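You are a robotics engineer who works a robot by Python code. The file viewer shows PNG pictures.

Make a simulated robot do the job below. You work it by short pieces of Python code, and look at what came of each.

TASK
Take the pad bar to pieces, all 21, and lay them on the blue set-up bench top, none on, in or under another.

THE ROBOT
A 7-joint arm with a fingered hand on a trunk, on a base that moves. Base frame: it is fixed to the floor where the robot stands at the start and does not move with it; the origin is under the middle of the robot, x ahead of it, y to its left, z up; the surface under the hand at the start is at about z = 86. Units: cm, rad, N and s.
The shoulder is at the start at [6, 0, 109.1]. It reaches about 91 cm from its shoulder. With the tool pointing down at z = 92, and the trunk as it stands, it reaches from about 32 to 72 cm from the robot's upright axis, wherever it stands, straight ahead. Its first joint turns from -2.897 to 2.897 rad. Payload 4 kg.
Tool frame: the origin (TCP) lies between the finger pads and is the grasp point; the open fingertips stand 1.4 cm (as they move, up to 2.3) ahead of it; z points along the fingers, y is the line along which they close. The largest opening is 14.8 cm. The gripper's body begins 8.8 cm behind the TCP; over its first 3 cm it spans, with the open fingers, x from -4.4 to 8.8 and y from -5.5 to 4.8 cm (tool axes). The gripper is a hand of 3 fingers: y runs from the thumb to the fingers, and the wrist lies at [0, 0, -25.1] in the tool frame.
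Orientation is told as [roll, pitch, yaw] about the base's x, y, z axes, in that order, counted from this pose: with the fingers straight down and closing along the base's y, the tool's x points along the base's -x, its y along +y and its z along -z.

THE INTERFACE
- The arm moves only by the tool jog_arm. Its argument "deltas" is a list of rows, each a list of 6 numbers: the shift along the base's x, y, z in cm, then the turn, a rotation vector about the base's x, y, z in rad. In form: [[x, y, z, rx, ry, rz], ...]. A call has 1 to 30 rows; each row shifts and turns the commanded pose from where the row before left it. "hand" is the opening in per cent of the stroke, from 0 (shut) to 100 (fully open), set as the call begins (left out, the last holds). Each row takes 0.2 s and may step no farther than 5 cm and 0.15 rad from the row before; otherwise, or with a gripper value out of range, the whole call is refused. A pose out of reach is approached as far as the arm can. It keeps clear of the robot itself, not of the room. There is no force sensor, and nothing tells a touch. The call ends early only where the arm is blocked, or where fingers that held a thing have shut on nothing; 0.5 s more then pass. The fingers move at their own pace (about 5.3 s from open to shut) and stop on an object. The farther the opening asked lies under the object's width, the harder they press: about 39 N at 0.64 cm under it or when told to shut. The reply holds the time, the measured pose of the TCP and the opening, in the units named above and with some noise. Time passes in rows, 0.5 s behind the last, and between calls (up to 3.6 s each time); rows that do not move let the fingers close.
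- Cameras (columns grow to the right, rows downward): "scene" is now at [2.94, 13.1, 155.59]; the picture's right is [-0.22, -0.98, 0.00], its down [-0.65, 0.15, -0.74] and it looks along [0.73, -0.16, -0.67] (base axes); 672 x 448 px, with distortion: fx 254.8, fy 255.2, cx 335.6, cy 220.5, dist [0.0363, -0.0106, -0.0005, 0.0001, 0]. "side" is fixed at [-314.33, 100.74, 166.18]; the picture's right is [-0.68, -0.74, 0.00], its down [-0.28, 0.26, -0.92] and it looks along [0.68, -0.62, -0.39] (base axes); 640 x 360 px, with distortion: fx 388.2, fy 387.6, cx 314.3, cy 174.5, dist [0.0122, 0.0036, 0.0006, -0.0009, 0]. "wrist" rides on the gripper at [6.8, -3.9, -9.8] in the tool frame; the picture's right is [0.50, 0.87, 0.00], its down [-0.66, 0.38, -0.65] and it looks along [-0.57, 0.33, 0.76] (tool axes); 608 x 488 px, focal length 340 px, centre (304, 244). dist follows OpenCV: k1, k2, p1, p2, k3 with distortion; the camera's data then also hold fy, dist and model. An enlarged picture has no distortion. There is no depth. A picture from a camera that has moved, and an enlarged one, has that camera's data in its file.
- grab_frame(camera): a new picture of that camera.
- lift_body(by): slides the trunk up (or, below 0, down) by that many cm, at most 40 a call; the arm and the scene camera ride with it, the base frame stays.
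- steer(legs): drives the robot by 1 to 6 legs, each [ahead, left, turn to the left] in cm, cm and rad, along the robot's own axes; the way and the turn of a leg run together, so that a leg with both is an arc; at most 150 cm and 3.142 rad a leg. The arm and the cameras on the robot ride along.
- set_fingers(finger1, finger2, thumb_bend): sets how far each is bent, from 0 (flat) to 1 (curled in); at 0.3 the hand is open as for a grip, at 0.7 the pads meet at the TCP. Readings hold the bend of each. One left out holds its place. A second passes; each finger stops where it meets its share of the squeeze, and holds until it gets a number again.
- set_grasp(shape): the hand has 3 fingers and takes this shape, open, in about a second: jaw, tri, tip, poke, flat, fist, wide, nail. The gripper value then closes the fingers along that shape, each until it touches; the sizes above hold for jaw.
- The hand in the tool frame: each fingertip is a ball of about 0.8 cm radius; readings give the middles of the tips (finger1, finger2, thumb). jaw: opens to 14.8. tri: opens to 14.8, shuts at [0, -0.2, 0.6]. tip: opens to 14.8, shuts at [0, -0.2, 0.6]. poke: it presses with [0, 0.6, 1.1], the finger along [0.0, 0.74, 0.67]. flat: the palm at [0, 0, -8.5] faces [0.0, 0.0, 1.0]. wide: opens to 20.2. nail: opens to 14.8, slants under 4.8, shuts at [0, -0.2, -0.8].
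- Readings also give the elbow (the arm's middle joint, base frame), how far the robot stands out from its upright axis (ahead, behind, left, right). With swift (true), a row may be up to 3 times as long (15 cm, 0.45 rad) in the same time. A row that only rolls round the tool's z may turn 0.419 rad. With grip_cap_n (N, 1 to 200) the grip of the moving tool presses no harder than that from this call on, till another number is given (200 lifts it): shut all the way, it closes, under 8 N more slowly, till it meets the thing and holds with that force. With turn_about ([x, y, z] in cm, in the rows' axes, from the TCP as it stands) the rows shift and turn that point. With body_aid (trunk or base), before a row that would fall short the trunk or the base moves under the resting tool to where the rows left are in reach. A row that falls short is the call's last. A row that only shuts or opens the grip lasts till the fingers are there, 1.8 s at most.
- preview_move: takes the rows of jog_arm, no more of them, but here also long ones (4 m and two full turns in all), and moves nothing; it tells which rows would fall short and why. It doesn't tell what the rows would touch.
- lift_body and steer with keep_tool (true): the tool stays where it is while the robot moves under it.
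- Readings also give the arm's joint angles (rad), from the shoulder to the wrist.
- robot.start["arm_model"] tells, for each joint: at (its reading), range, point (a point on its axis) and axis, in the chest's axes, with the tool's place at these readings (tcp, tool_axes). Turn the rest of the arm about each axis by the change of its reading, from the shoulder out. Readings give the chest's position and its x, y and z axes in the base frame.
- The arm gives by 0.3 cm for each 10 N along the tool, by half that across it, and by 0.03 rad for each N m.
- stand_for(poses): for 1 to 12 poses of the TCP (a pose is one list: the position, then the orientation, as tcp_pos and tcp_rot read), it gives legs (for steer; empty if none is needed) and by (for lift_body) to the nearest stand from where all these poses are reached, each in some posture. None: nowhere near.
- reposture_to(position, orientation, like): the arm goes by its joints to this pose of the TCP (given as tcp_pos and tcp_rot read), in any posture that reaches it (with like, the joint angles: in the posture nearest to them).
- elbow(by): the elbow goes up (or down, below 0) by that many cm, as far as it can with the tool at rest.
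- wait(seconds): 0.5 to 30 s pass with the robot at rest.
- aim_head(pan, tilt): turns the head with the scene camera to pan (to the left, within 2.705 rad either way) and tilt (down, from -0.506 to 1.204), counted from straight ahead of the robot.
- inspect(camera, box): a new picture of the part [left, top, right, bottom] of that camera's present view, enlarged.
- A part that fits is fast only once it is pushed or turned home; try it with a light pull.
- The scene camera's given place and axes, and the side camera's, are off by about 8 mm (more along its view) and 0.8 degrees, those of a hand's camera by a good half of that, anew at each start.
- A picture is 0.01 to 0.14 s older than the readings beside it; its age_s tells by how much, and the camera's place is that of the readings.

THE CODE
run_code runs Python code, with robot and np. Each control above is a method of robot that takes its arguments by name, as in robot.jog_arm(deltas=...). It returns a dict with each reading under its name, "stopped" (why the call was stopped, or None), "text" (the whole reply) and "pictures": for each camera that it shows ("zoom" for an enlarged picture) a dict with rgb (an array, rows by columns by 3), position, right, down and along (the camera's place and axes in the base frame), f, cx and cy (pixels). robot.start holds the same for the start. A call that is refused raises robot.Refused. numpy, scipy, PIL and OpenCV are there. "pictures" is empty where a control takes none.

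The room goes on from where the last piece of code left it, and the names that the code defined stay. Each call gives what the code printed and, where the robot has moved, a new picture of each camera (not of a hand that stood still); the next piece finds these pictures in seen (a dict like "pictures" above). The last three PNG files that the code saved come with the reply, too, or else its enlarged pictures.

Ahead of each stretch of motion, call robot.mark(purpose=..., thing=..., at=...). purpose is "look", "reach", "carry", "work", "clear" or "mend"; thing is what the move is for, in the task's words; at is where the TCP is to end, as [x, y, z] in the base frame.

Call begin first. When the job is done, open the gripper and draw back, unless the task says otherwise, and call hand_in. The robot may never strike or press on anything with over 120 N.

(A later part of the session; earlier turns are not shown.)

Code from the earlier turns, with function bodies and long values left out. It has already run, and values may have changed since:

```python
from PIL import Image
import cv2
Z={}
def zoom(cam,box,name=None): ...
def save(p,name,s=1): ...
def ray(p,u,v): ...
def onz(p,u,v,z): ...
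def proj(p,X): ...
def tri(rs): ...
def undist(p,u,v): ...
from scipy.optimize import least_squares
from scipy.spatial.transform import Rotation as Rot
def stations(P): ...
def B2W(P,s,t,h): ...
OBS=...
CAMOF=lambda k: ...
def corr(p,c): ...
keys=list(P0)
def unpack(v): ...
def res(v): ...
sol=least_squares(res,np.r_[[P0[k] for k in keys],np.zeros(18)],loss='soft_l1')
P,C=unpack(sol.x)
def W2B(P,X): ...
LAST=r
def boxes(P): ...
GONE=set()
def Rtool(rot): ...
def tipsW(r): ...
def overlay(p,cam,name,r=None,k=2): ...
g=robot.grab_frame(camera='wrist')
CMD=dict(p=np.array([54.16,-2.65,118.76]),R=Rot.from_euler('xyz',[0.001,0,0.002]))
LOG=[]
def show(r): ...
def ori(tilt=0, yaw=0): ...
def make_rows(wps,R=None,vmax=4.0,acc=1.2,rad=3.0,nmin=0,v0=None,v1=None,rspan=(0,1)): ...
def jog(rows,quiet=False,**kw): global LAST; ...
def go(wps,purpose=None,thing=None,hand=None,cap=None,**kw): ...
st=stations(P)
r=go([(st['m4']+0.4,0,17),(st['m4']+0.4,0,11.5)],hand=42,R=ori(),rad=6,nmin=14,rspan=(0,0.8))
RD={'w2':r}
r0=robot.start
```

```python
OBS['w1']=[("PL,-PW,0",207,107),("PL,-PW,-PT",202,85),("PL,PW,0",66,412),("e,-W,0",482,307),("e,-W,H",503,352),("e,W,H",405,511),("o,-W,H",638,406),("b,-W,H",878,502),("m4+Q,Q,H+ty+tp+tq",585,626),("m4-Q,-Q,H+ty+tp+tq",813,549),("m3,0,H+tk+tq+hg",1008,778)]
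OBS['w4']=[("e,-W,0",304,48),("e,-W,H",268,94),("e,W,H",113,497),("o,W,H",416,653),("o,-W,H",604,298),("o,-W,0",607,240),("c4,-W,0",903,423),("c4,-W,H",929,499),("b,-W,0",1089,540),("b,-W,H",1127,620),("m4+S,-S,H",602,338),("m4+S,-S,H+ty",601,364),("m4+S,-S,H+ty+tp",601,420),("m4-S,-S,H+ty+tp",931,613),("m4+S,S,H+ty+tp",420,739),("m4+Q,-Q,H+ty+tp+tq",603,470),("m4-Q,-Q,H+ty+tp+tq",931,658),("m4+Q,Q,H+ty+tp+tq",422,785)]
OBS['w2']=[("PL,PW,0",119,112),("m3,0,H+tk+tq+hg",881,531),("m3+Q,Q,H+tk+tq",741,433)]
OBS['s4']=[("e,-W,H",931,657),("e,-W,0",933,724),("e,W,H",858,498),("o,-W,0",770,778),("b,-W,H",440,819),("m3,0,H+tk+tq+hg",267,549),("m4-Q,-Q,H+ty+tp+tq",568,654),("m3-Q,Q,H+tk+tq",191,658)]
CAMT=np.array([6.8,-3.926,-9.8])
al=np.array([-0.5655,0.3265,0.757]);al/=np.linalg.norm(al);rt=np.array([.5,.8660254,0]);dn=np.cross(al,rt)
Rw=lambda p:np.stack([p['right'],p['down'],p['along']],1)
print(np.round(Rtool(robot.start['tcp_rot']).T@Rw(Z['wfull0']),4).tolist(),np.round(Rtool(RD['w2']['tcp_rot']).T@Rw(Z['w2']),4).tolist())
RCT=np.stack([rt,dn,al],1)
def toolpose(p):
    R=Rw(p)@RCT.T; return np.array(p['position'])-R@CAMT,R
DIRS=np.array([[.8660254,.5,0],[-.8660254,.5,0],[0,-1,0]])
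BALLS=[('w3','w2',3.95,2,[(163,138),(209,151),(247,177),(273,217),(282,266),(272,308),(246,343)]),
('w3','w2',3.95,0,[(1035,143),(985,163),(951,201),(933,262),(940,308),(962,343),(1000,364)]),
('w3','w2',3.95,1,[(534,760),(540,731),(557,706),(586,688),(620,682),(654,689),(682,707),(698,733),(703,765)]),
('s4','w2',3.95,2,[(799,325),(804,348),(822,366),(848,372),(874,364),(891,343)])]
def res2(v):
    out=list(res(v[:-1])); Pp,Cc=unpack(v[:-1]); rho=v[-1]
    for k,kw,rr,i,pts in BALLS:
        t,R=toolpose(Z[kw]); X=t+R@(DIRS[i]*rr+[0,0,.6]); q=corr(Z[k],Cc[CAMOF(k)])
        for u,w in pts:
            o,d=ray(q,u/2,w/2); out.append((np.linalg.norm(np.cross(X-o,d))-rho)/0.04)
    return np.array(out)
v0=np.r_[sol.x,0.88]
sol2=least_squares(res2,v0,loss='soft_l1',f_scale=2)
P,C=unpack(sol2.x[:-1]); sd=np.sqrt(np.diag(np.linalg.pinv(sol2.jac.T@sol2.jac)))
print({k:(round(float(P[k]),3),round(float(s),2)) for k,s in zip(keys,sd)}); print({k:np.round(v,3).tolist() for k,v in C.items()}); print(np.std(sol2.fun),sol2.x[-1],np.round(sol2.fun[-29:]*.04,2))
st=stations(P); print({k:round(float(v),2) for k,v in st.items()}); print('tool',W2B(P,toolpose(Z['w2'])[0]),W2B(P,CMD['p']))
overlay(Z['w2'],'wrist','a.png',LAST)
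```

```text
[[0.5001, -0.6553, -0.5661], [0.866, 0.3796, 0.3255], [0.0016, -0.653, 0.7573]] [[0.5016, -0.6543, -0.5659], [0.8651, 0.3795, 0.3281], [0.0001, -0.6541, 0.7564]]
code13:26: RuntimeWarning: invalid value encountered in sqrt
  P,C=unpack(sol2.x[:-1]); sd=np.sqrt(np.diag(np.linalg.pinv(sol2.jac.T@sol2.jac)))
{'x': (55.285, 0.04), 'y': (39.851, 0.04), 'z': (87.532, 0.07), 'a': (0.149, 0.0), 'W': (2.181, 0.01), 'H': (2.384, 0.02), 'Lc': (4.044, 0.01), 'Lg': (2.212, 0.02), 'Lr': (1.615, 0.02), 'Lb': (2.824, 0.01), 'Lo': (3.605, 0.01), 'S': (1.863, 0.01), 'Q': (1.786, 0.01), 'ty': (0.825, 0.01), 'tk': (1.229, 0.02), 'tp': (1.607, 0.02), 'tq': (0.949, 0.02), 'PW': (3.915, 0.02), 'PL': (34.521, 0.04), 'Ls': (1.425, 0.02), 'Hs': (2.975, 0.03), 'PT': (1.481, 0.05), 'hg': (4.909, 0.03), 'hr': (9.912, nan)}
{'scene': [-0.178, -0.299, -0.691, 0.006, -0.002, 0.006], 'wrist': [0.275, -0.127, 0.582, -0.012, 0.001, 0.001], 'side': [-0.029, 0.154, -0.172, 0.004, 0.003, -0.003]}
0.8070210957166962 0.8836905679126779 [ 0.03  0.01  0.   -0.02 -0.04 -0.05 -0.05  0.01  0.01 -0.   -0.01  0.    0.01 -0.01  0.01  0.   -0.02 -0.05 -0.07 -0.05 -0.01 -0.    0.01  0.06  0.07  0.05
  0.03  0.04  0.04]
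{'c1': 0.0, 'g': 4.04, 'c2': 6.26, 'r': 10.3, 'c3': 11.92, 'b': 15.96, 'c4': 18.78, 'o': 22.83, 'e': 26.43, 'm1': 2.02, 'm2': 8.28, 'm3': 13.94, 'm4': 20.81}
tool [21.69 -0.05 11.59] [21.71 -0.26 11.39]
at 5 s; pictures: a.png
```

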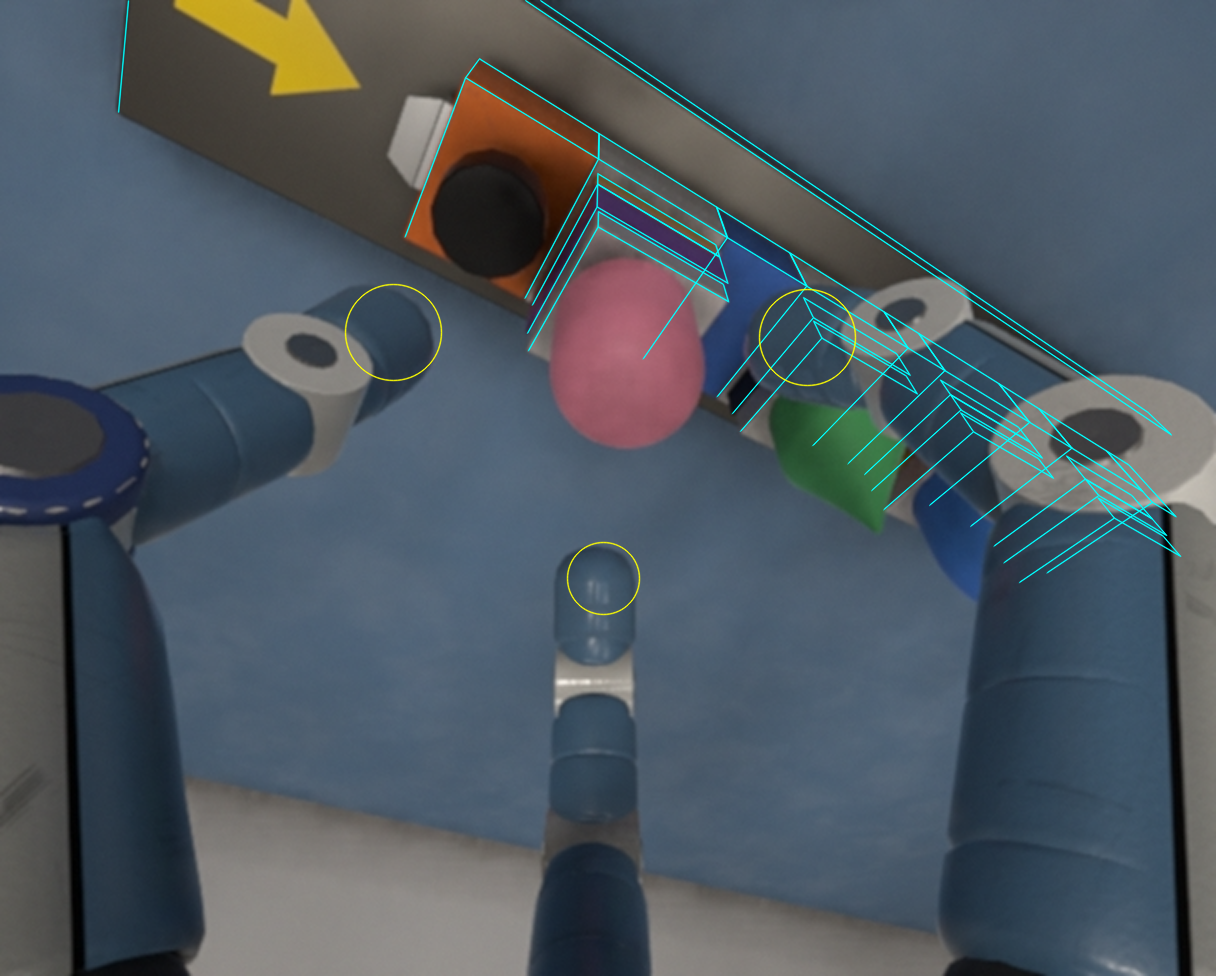

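```python
def wr():
    return robot.grab_frame(camera='wrist')['pictures']['wrist']
def true_pose():
    t,R=toolpose(wr()); return t,Rot.from_matrix(R@np.diag([-1,1,-1]))
def sync():
    t,R=true_pose(); print('sync by',W2B(P,t)-W2B(P,CMD['p']),np.round((R*CMD['R'].inv()).as_rotvec(),4).tolist()); CMD['p']=t;CMD['R']=R
def err():
    t,R=true_pose(); print('   true B',W2B(P,t),'err',W2B(P,t)-W2B(P,CMD['p']),np.round((R*CMD['R'].inv()).as_rotvec(),4).tolist()); return W2B(P,t)-W2B(P,CMD['p'])
sync()
r=go([(st['m4']+0.4,0,6.15)],'reach','pink pad',hand=37,R=ori(),acc=0.6); err()
save(zoom('wrist',[150,80,450,320]),'a.png',2)
r=jog(np.zeros((1,6)),hand=0,grip_cap_n=15); err()
save(zoom('wrist',[150,80,450,320]),'b.png',2)
save(zoom('side',[62,92,110,119]),'c.png',2)
```

```text
sync by [-0.02  0.21  0.19] [0.0023, 0.0022, -0.003]
t=6.3 stop=None tcpB=[21.17 -0.17  6.06] cmdB=[21.21  0.    6.15] rot=[-0.002, -0.002, 0.149] w=5.5 bend=[0.55, 0.55, 0.55]
   tips=[[3.08, 1.79, 0.64], [-3.02, 1.76, 0.58], [-0.05, -3.54, 0.6]] tipsB=[[19.38, -3.25, 5.41], [19.41, 2.85, 5.48], [24.71, -0.12, 5.46]] q=[-0.379, 0.464, -0.194, 1.854, 0.113, 0.833, -1.588]
    ["joints allow a turn about the tool's z of: [5.411, -2.443]"]
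   true B [21.34 -0.3   6.1 ] err [ 0.13 -0.3  -0.05] [-0.0018, -0.0029, 0.0002]
t=7.8 stop=None tcpB=[21.19 -0.18  6.07] cmdB=[21.21  0.    6.15] rot=[-0.002, -0.002, 0.149] w=3.34 bend=[0.6, 0.61, 0.63]
   tips=[[2.34, 1.34, 0.46], [-2.1, 1.18, 0.46], [0.02, -1.72, 0.49]] tipsB=[[19.85, -2.52, 5.6], [20.01, 1.92, 5.61], [22.91, -0.2, 5.58]] q=[-0.379, 0.463, -0.194, 1.854, 0.113, 0.831, -1.588]
    ["joints allow a turn about the tool's z of: [5.411, -2.443]"]
   true B [21.36 -0.31  6.11] err [ 0.15 -0.31 -0.04] [-0.002, -0.0038, 0.0003]
at 8 s; pictures: scene, wrist, side, a.png, b.png, c.png
```

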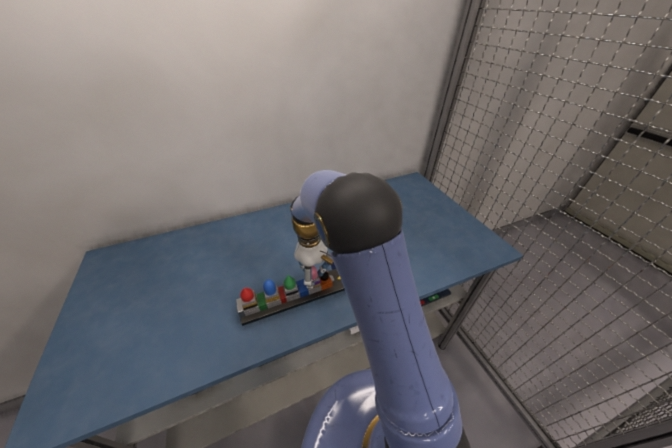

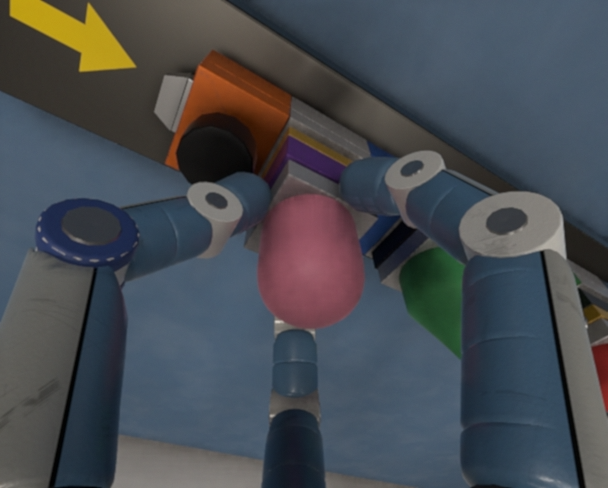

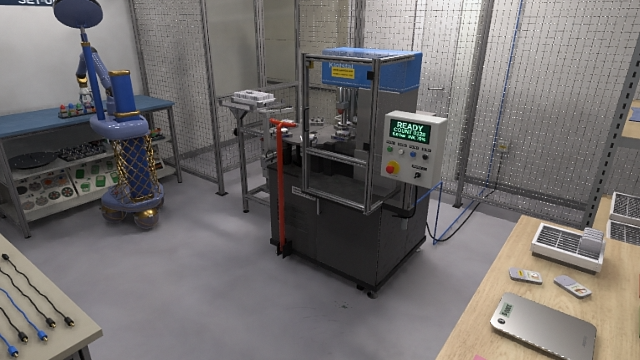

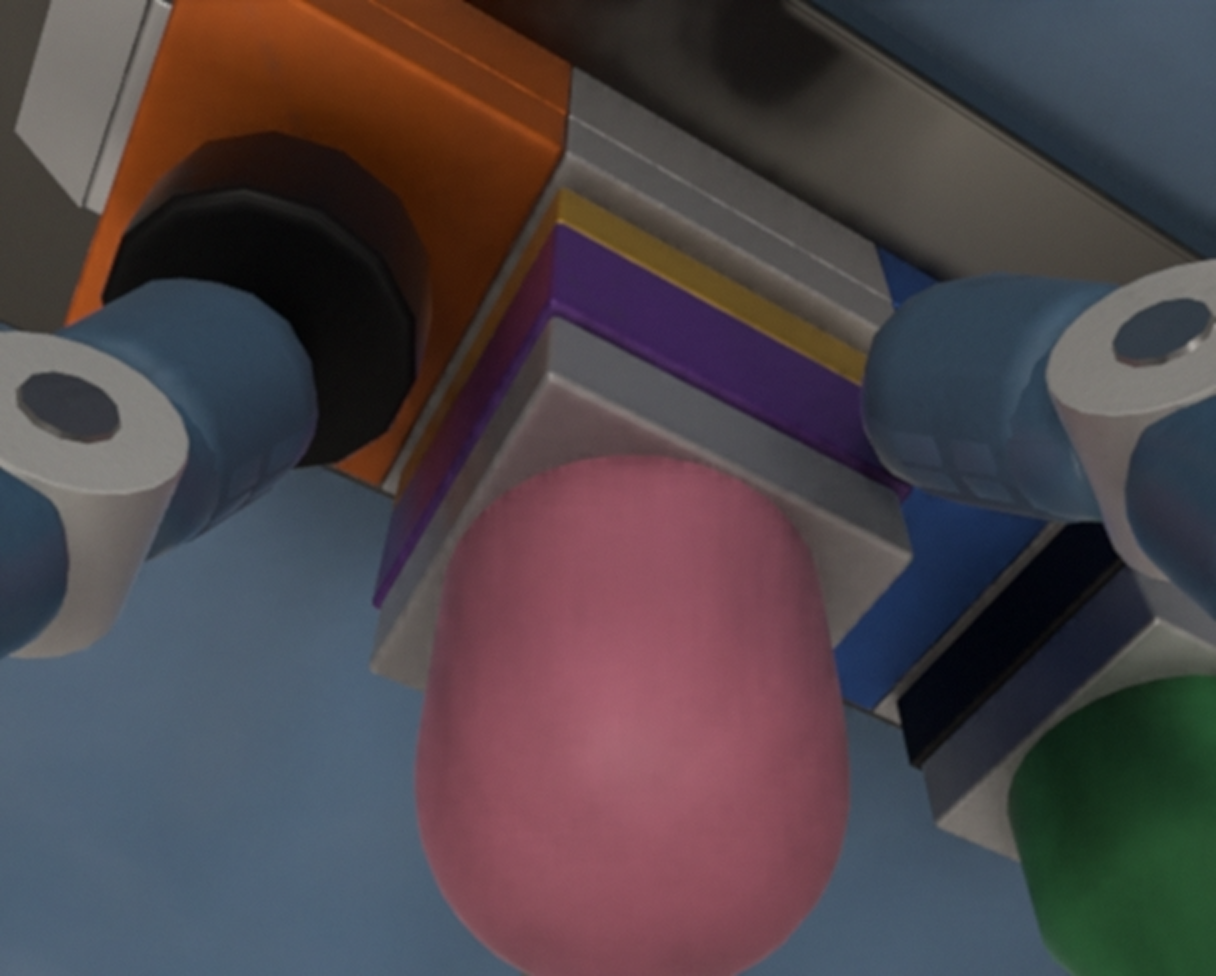

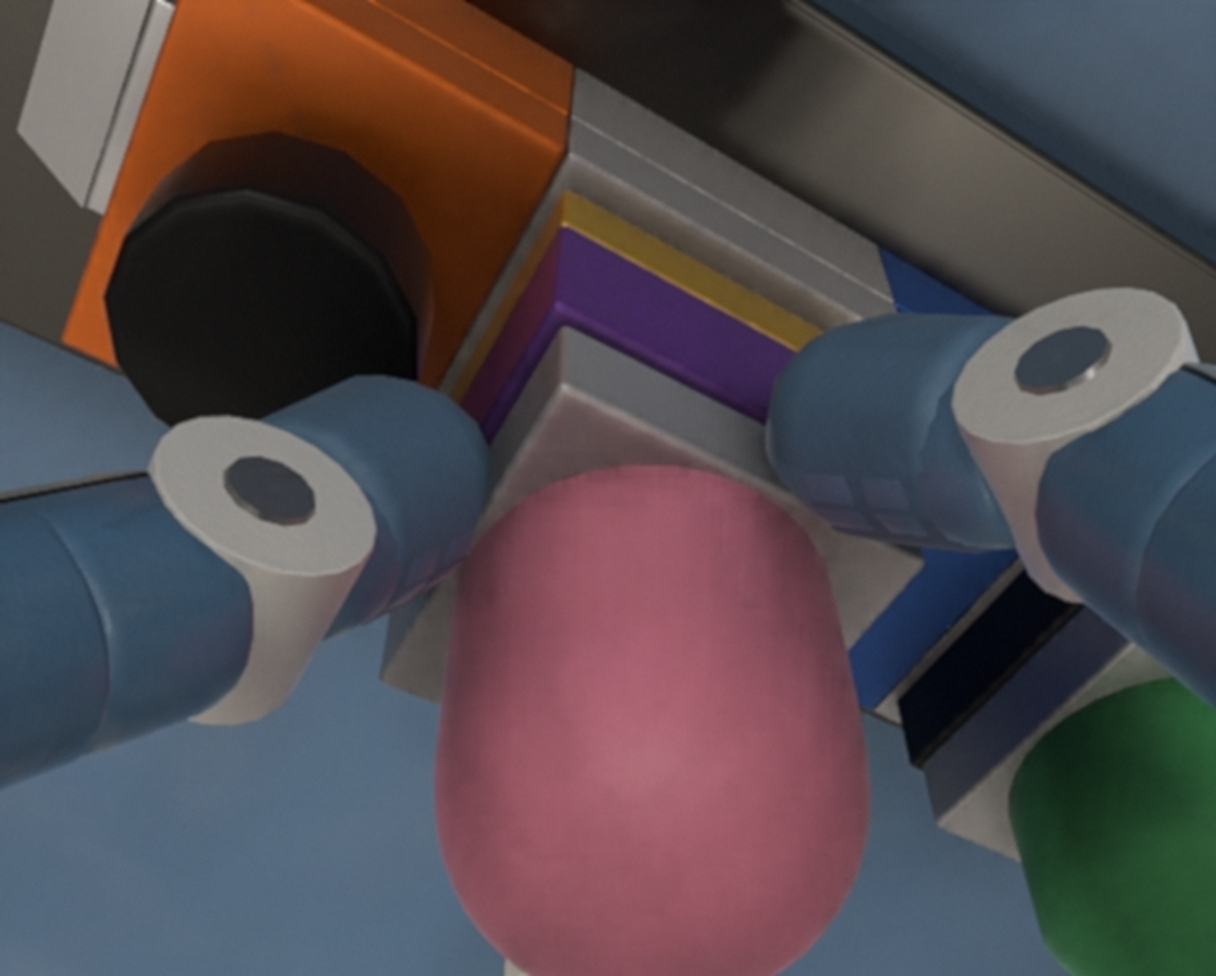

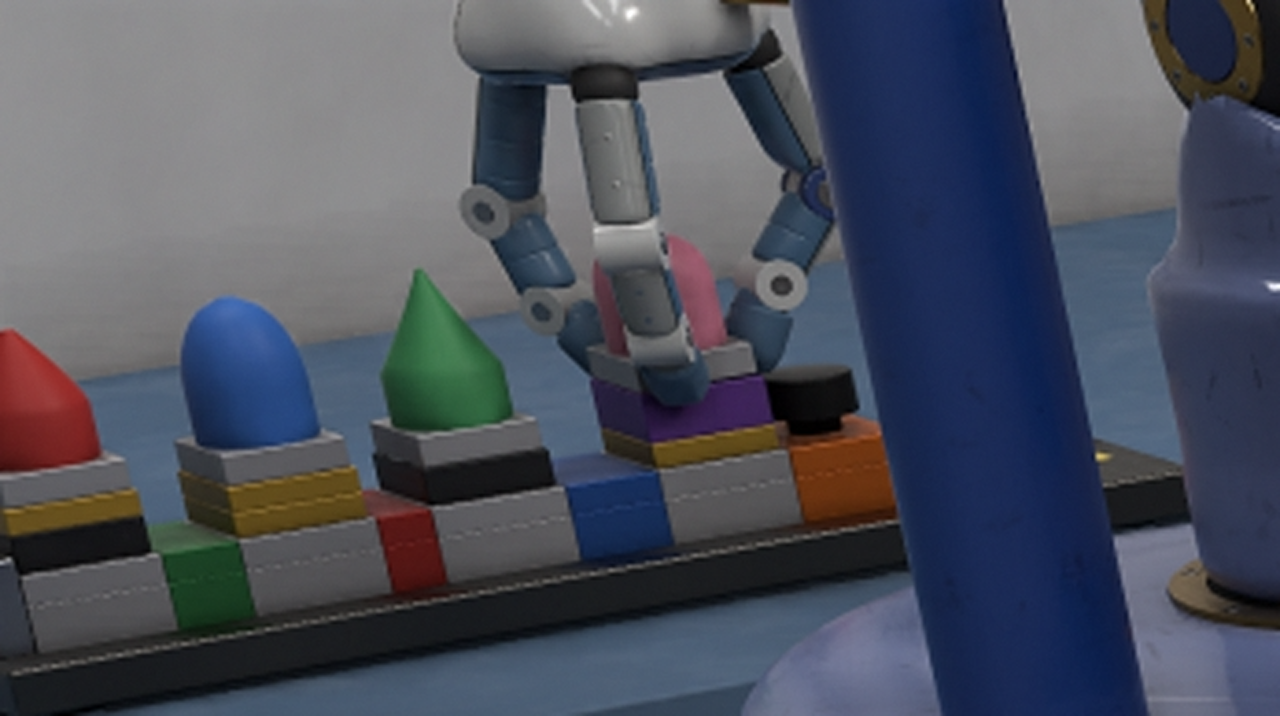

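```python
Z['w5']=zoom('wrist',[150,80,450,320])
def cam_from_tool(p,t,Rz):
    R=Rz.as_matrix()@np.diag([-1,1,-1]); q=dict(p); q['position']=t+R@CAMT; q['right'],q['down'],q['along']=(R@RCT).T; return q
def pnp(p,L,rs=0.004):
    env={**P,**stations(P)}; X=np.array([B2W(P,*eval(e,{},env)) for e,_,_ in L]); uv=np.array([(u/2,w/2) for _,u,w in L])
    f=lambda v: np.r_[(proj(corr(cam_from_tool(p,CMD['p']+v[:3],Rot.from_rotvec(v[3:])*CMD['R']),C['wrist']),X)-uv).ravel(),v[3:]/rs]
    s=least_squares(f,np.zeros(6),loss='soft_l1'); v=s.x
    print('pnp B',W2B(P,CMD['p']+v[:3]),'err',W2B(P,CMD['p']+v[:3])-W2B(P,CMD['p']),np.round(v[3:],4).tolist(),'rms',np.std(s.fun).round(2))
    return cam_from_tool(p,CMD['p']+v[:3],Rot.from_rotvec(v[3:])*CMD['R'])
q=pnp(Z['w5'],[("e,W,H",62,340),("o,-W,H",568,152),("o,-W,0",575,66),("c4,-W,0",878,246),("b,W,H",867,710),("m3+S,S,H",901,701),("m3+S,S,H+tk",913,766),("m3+Q,Q,H+tk+tq",938,825)])
qq=corr(q,C['wrist']); t,R=toolpose(q)
for i,pts in [(2,[(360,376),(412,380),(456,402),(483,435),(491,475),(482,515)]),(0,[(840,325),(798,350),(773,388),(766,440),(780,483),(812,515)])]:
    f=lambda v:[np.linalg.norm(np.cross(t+R@(DIRS[i]*v[0]+[0,0,v[1]])-ray(qq,u/2,w/2)[0],ray(qq,u/2,w/2)[1]))-0.87 for u,w in pts]
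    s=least_squares(f,[2.5,.6]); print(i,s.x,s.fun,W2B(P,t+R@(DIRS[i]*s.x[0]+[0,0,s.x[1]])))
overlay(q,'wrist','a.png')
```

```text
pnp B [21.31 -0.05  6.05] err [ 0.1  -0.05 -0.1 ] [-0.0011, -0.0005, 0.0023] rms 0.95
2 [2.   0.59] [ 0.01 -0.02 -0.    0.02  0.   -0.02] [23.3  -0.04  5.47]
0 [2.71 0.83] [ 0.01  0.   -0.   -0.01  0.    0.01] [19.96 -2.4   5.22]
at 8 s; pictures: a.png
```

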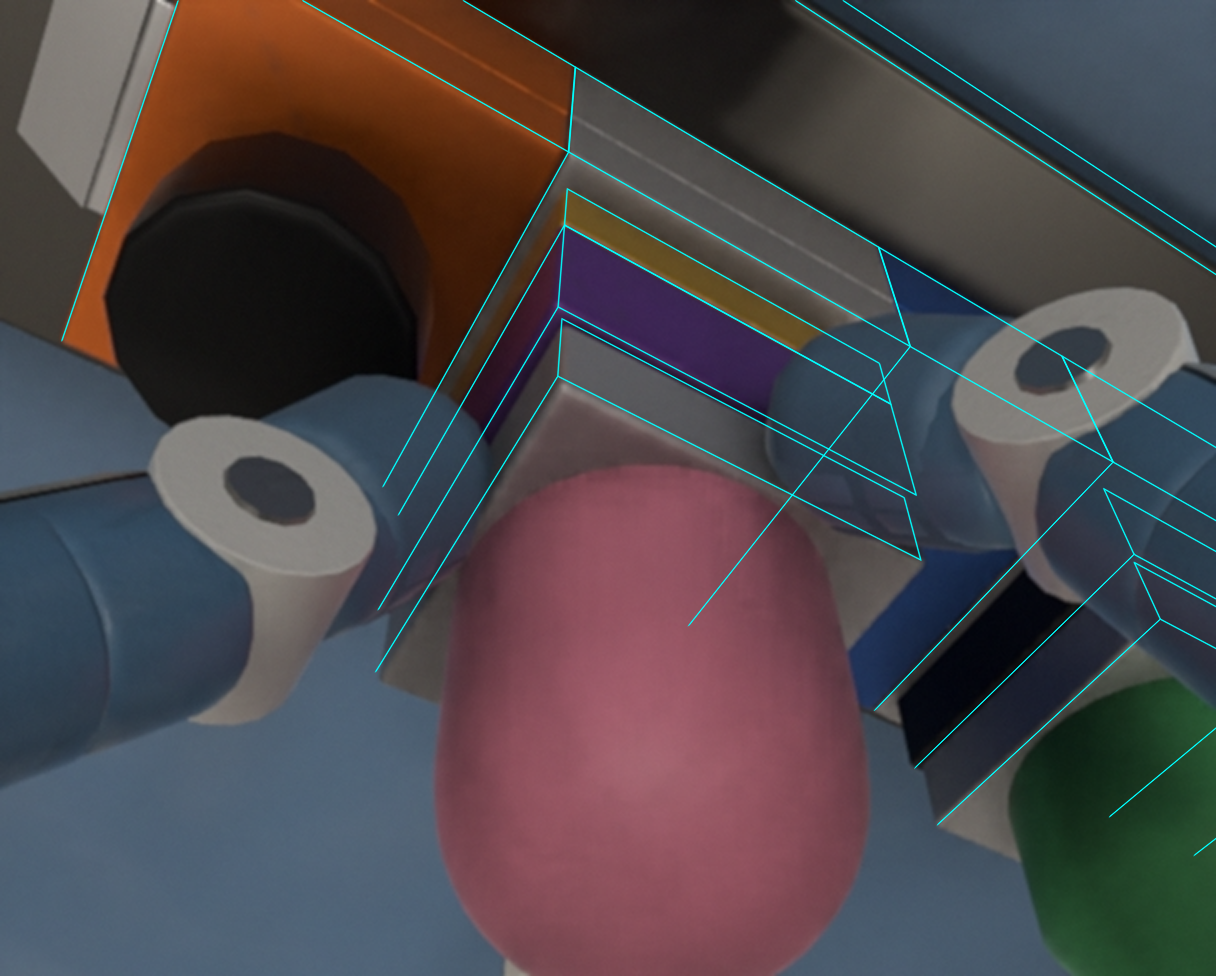

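```python
r=go([(st['m4']+0.4,0,8.6)],'work','pink pad',vmax=0.5,acc=0.2)
save(zoom('wrist',[150,80,450,320]),'a.png',2)
save(zoom('side',[62,92,110,119]),'b.png',2)
save(zoom('scene',[270,238,360,298]),'c.png',2)
```

```text
t=9.8 stop=None tcpB=[21.19 -0.03  8.55] cmdB=[21.21  0.    8.6 ] rot=[-0.002, -0.004, 0.149] w=3.29 bend=[0.6, 0.61, 0.63]
   tips=[[2.34, 1.34, 0.46], [-2.13, 1.36, 0.61], [0.01, -1.77, 0.43]] tipsB=[[19.85, -2.36, 8.08], [19.83, 2.11, 7.94], [22.96, -0.04, 8.12]] q=[-0.382, 0.424, -0.195, 1.824, 0.099, 0.899, -1.576]
    ["joints allow a turn about the tool's z of: [5.411, -2.443]"]
at 10 s; pictures: scene, wrist, side, a.png, b.png, c.png
```

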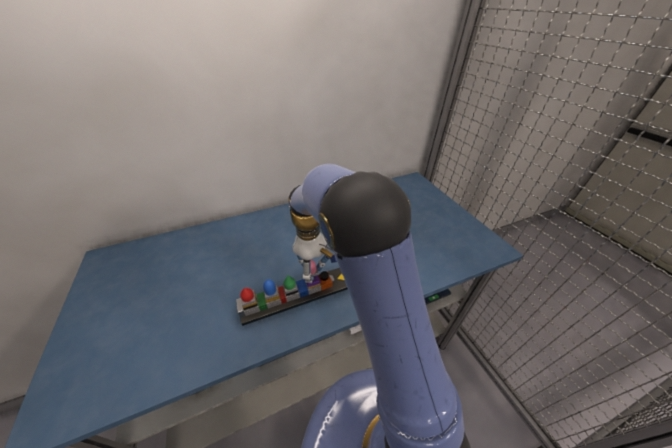

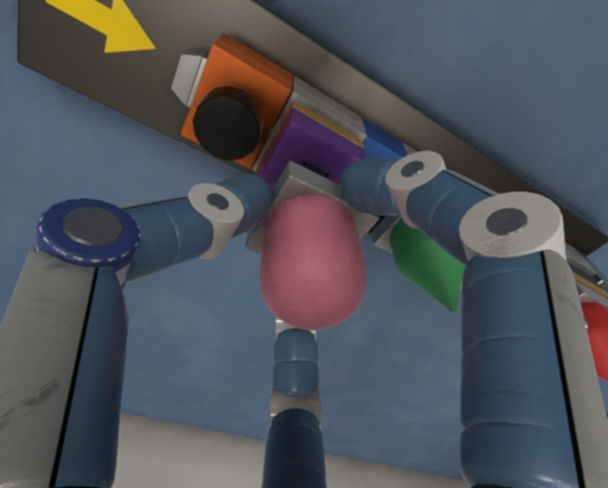

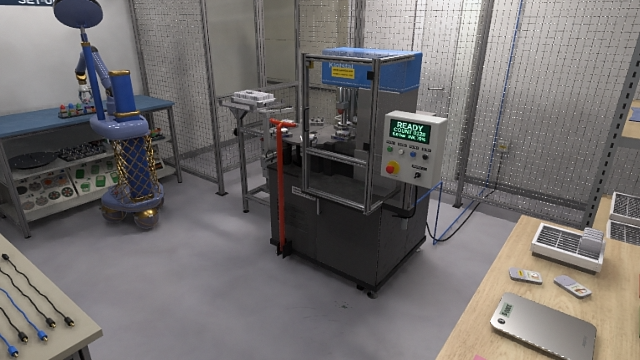

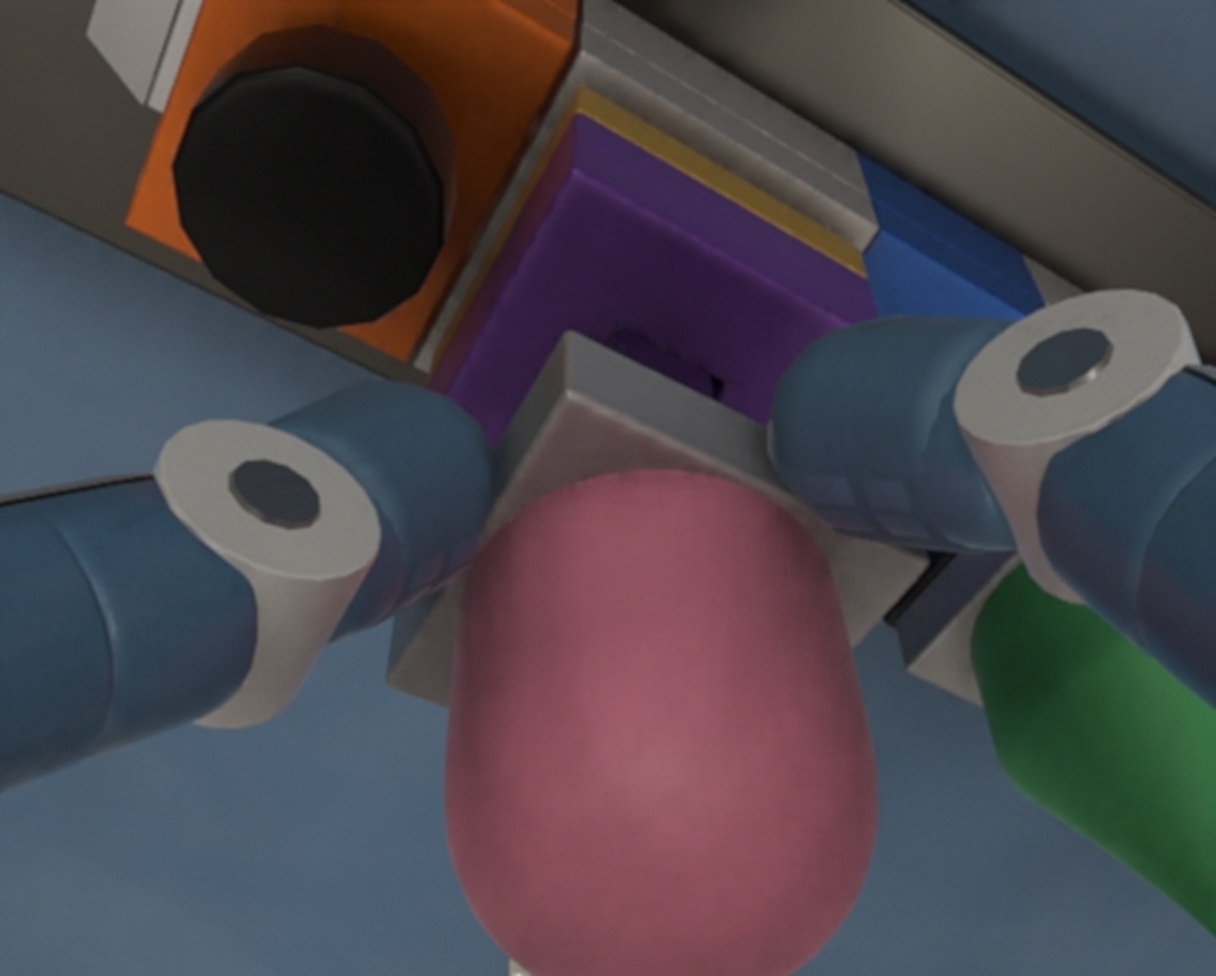

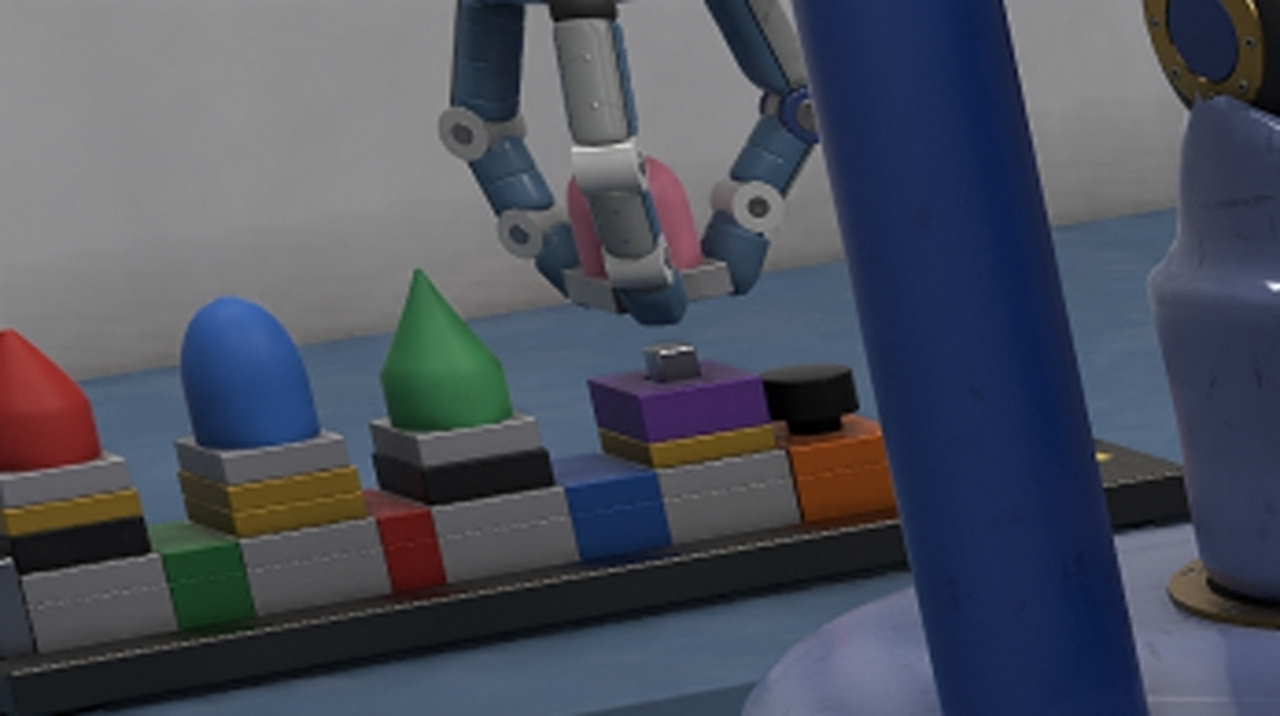

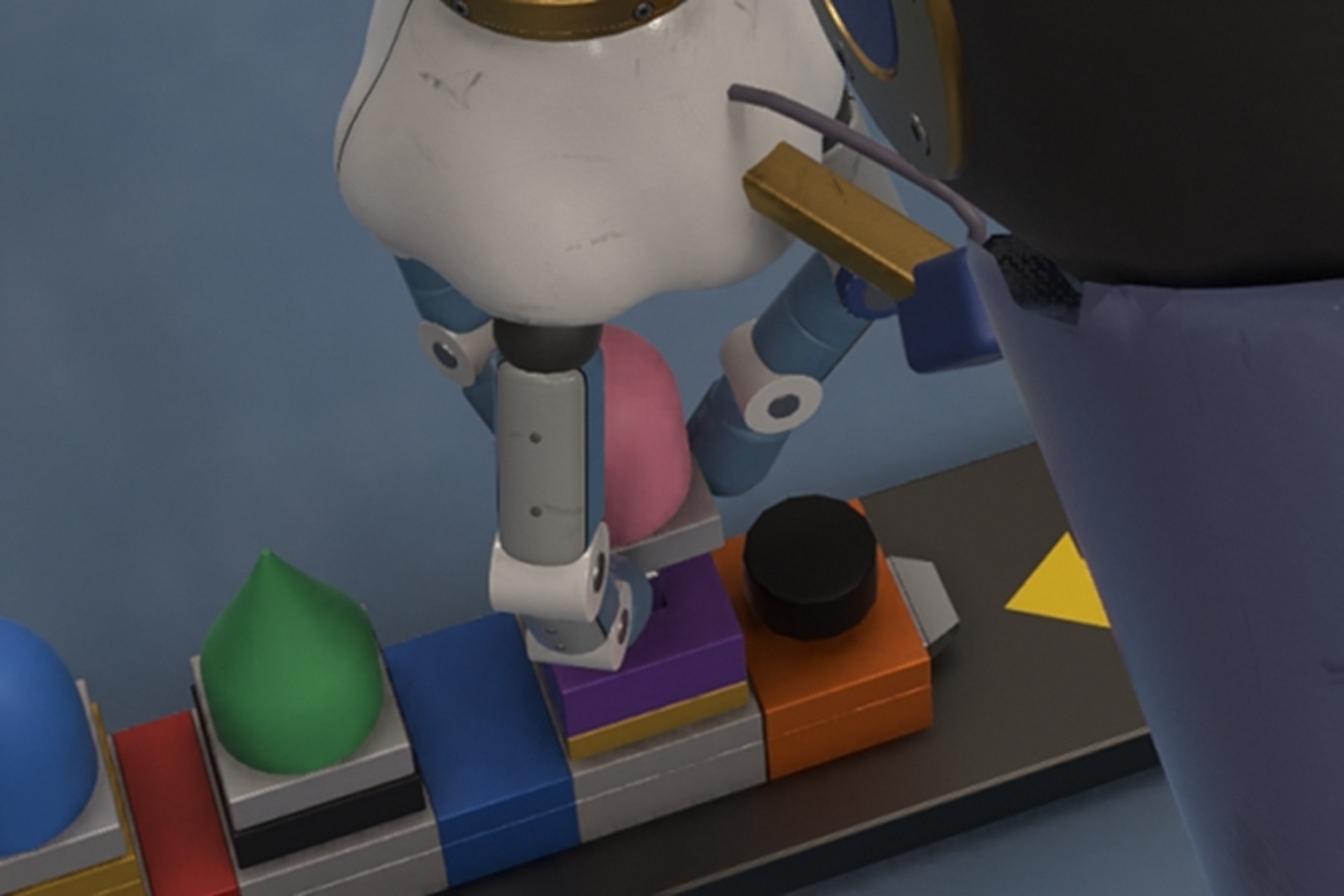

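```python
GONE.add('pad4')
def bd(x): return x
r=go([(31.4,10.5,8.8),(31.4,10.5,0.05)],'carry','pink pad',rad=5,vmax=3.5,acc=1.0,v1=0.4)
save(zoom('wrist',[150,80,450,320]),'a.png',2)
save(zoom('side',[62,92,110,119]),'b.png',2)
Z['s5']=zoom('scene',[270,232,360,292]);overlay(Z['s5'],'scene','c.png',r)
```

```text
t=12.5 stop=None tcpB=[31.44 10.38 -0.02] cmdB=[31.4  10.5   0.05] rot=[-0.002, -0.002, 0.149] w=3.3 bend=[0.6, 0.61, 0.63]
   tips=[[2.42, 1.3, 0.54], [-2.2, 1.29, 0.48], [-0.03, -1.69, 0.42]] tipsB=[[30.14, 7.96, -0.57], [30.15, 12.58, -0.5], [33.13, 10.41, -0.44]] q=[-0.145, 0.84, -0.19, 1.386, 0.176, 0.929, -1.806]
    ["joints allow a turn about the tool's z of: [5.411, -1.92]"]
at 13 s; pictures: scene, wrist, side, a.png, b.png, c.png
```

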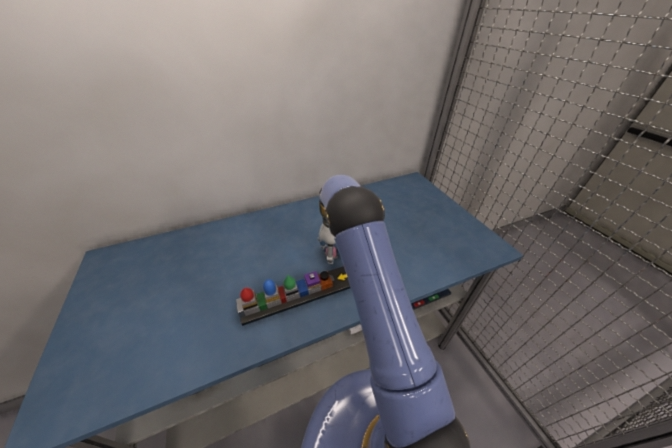

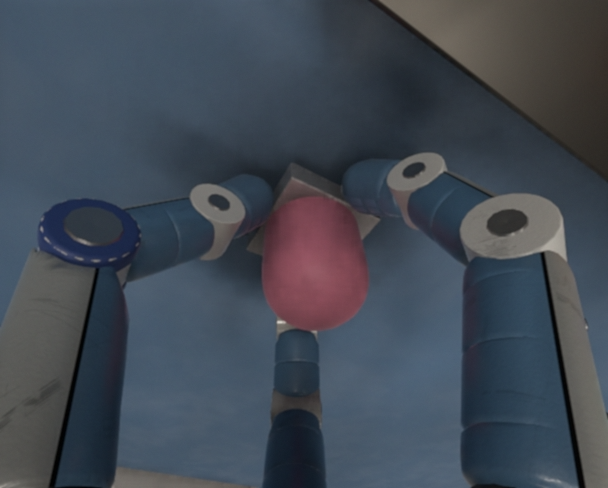

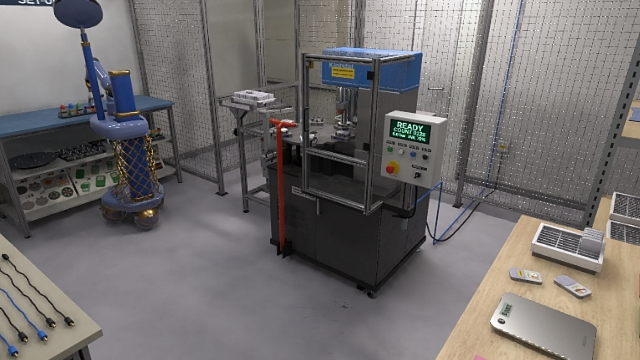

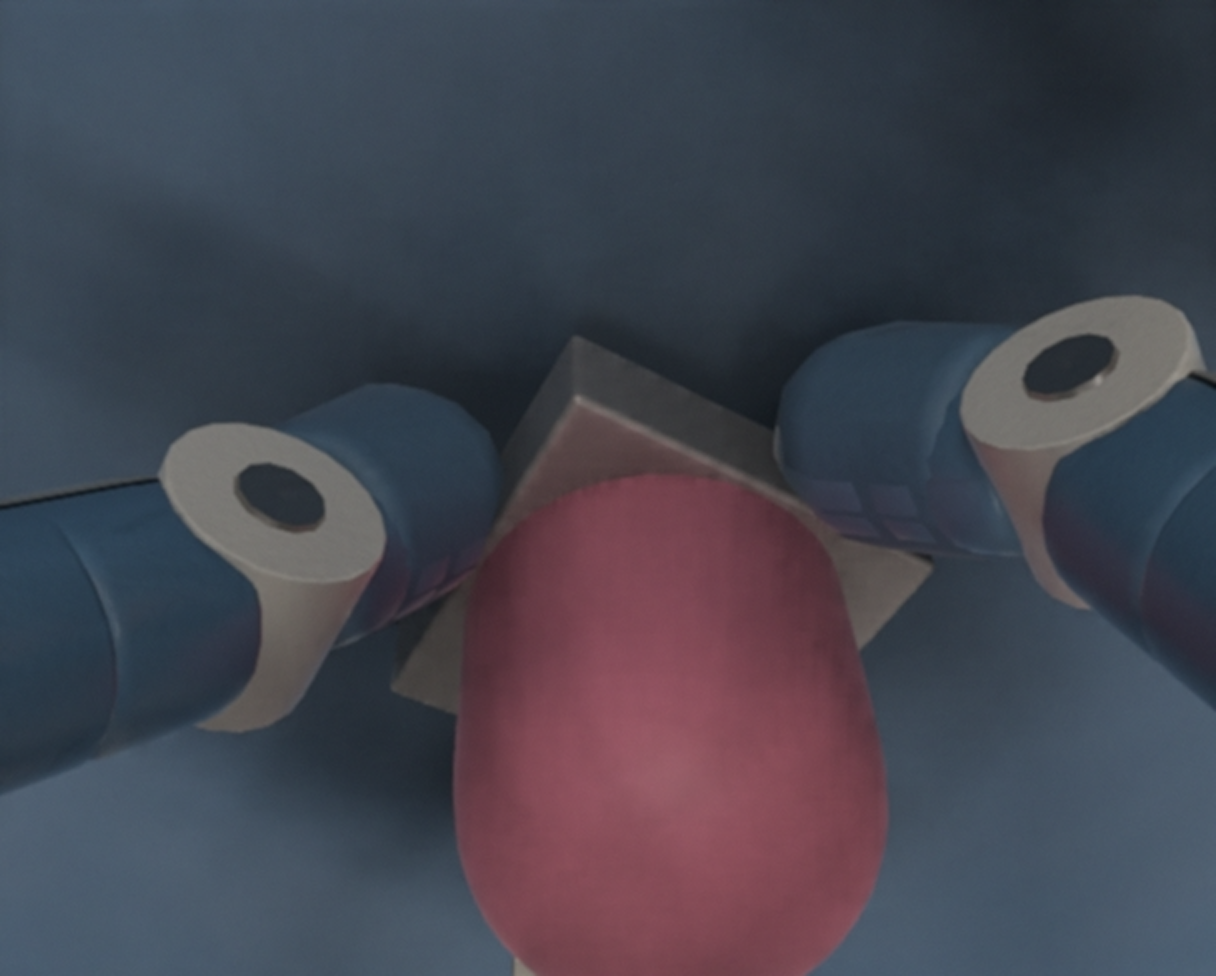

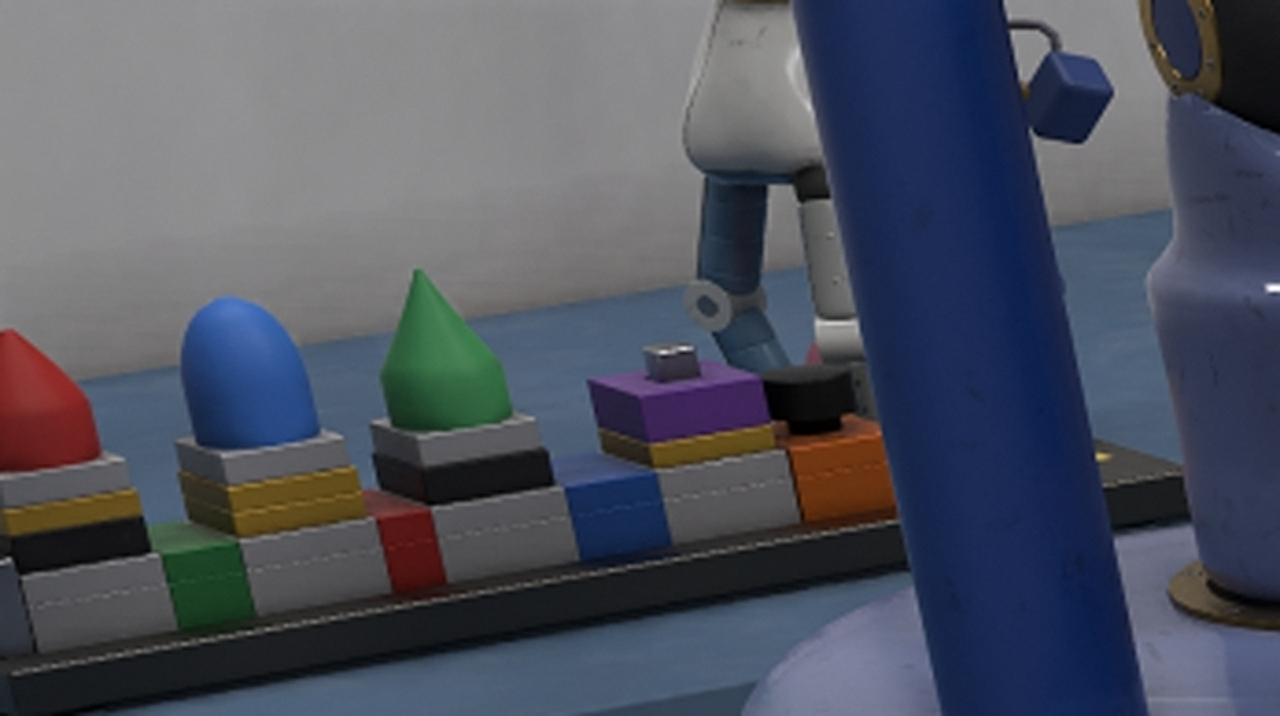

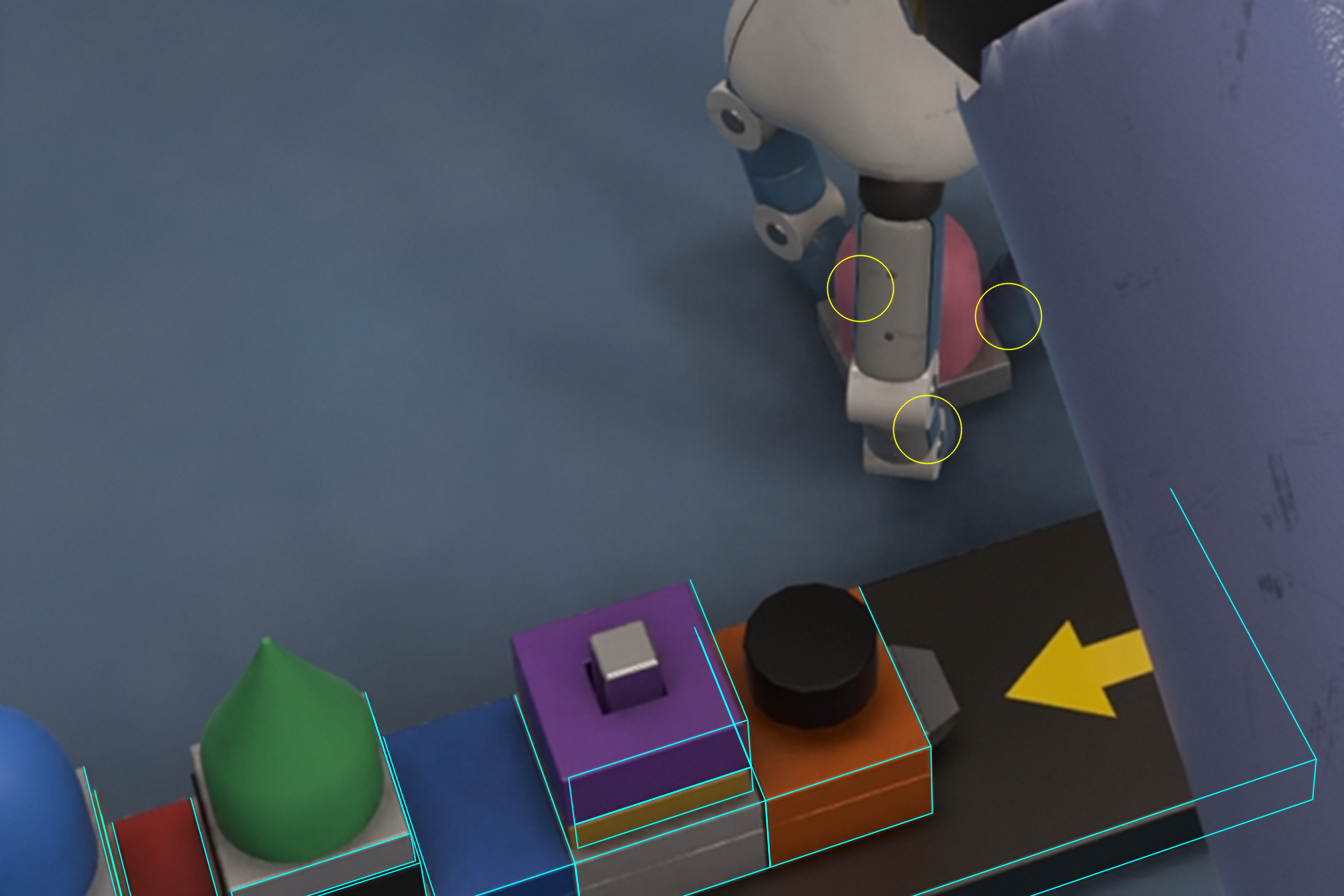

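```python
def bend(r): return round(0.7-(r-0.8)/18.5,4)
def fingers(r1=None,r2=None,rt=None):
    global LAST
    kw={k:bend(v) for k,v in (('finger1',r1),('finger2',r2),('thumb_bend',rt)) if v is not None}
    r=robot.set_fingers(**kw); LAST=r; show(r); return r
def mark(purpose,thing,w): robot.mark(purpose=purpose,thing=thing,at=np.round(B2W(P,*w),1).tolist())
def wz(name='a.png',box=[150,80,450,320],ov=True):
    p=zoom('wrist',box); Z['wl']=p
    if ov: overlay(cam_from_tool(p,CMD['p'],CMD['R']),'wrist',name)
    else: save(p,name,2)
def sz(name,w,half=30,ov=False,cam='scene'):
    f=robot.grab_frame(camera=cam)['pictures'][cam]; u,v=proj(corr(f,C[cam]),B2W(P,*w)); asp=f['rgb'].shape[0]/f['rgb'].shape[1]
    p=zoom(cam,[int(u-half),int(v-half*asp),int(u+half),int(v+half*asp)]); Z['sl' if cam=='scene' else 'dl']=p
    if ov: overlay(p,cam,name)
    else: save(p,name,1.5)
mark('clear','pink pad',(31.4,10.5,7))
fingers(3.7,3.7,5.4)
r=go([(31.4,10.5,10),(22.2,0,10),(22.2,0,4.75)],'reach','purple shim',rad=4,vmax=3.5,acc=1.0,v1=0.6)
wz(); sz('b.png',(21,0,4),24,cam='side')
```

```text
t=13.8 stop=None tcpB=[31.45 10.33 -0.  ] cmdB=[31.4  10.5   0.05] rot=[-0.002, -0.002, 0.149] w=6.54 bend=[0.54, 0.54, 0.45]
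   tips=[[3.19, 1.95, 0.42], [-3.22, 1.99, 0.49], [-0.01, -5.48, 0.6]] tipsB=[[29.5, 7.15, -0.43], [29.46, 13.56, -0.49], [36.93, 10.34, -0.59]] q=[-0.145, 0.84, -0.19, 1.384, 0.175, 0.93, -1.806]
t=16.8 stop=None tcpB=[22.13 -0.2   4.44] cmdB=[22.2  -0.    4.75] rot=[-0.002, -0.002, 0.149] w=6.4 bend=[0.54, 0.54, 0.45]
   tips=[[3.21, 1.9, 0.63], [-3.22, 1.99, 0.49], [-0.01, -5.48, 0.6]] tipsB=[[20.23, -3.41, 3.8], [20.14, 3.02, 3.95], [27.61, -0.19, 3.85]] q=[-0.358, 0.489, -0.19, 1.869, 0.122, 0.792, -1.614]
    ["joints allow a turn about the tool's z of: [5.411, -2.269]"]
at 17 s; pictures: scene, wrist, side, a.png, b.png
```

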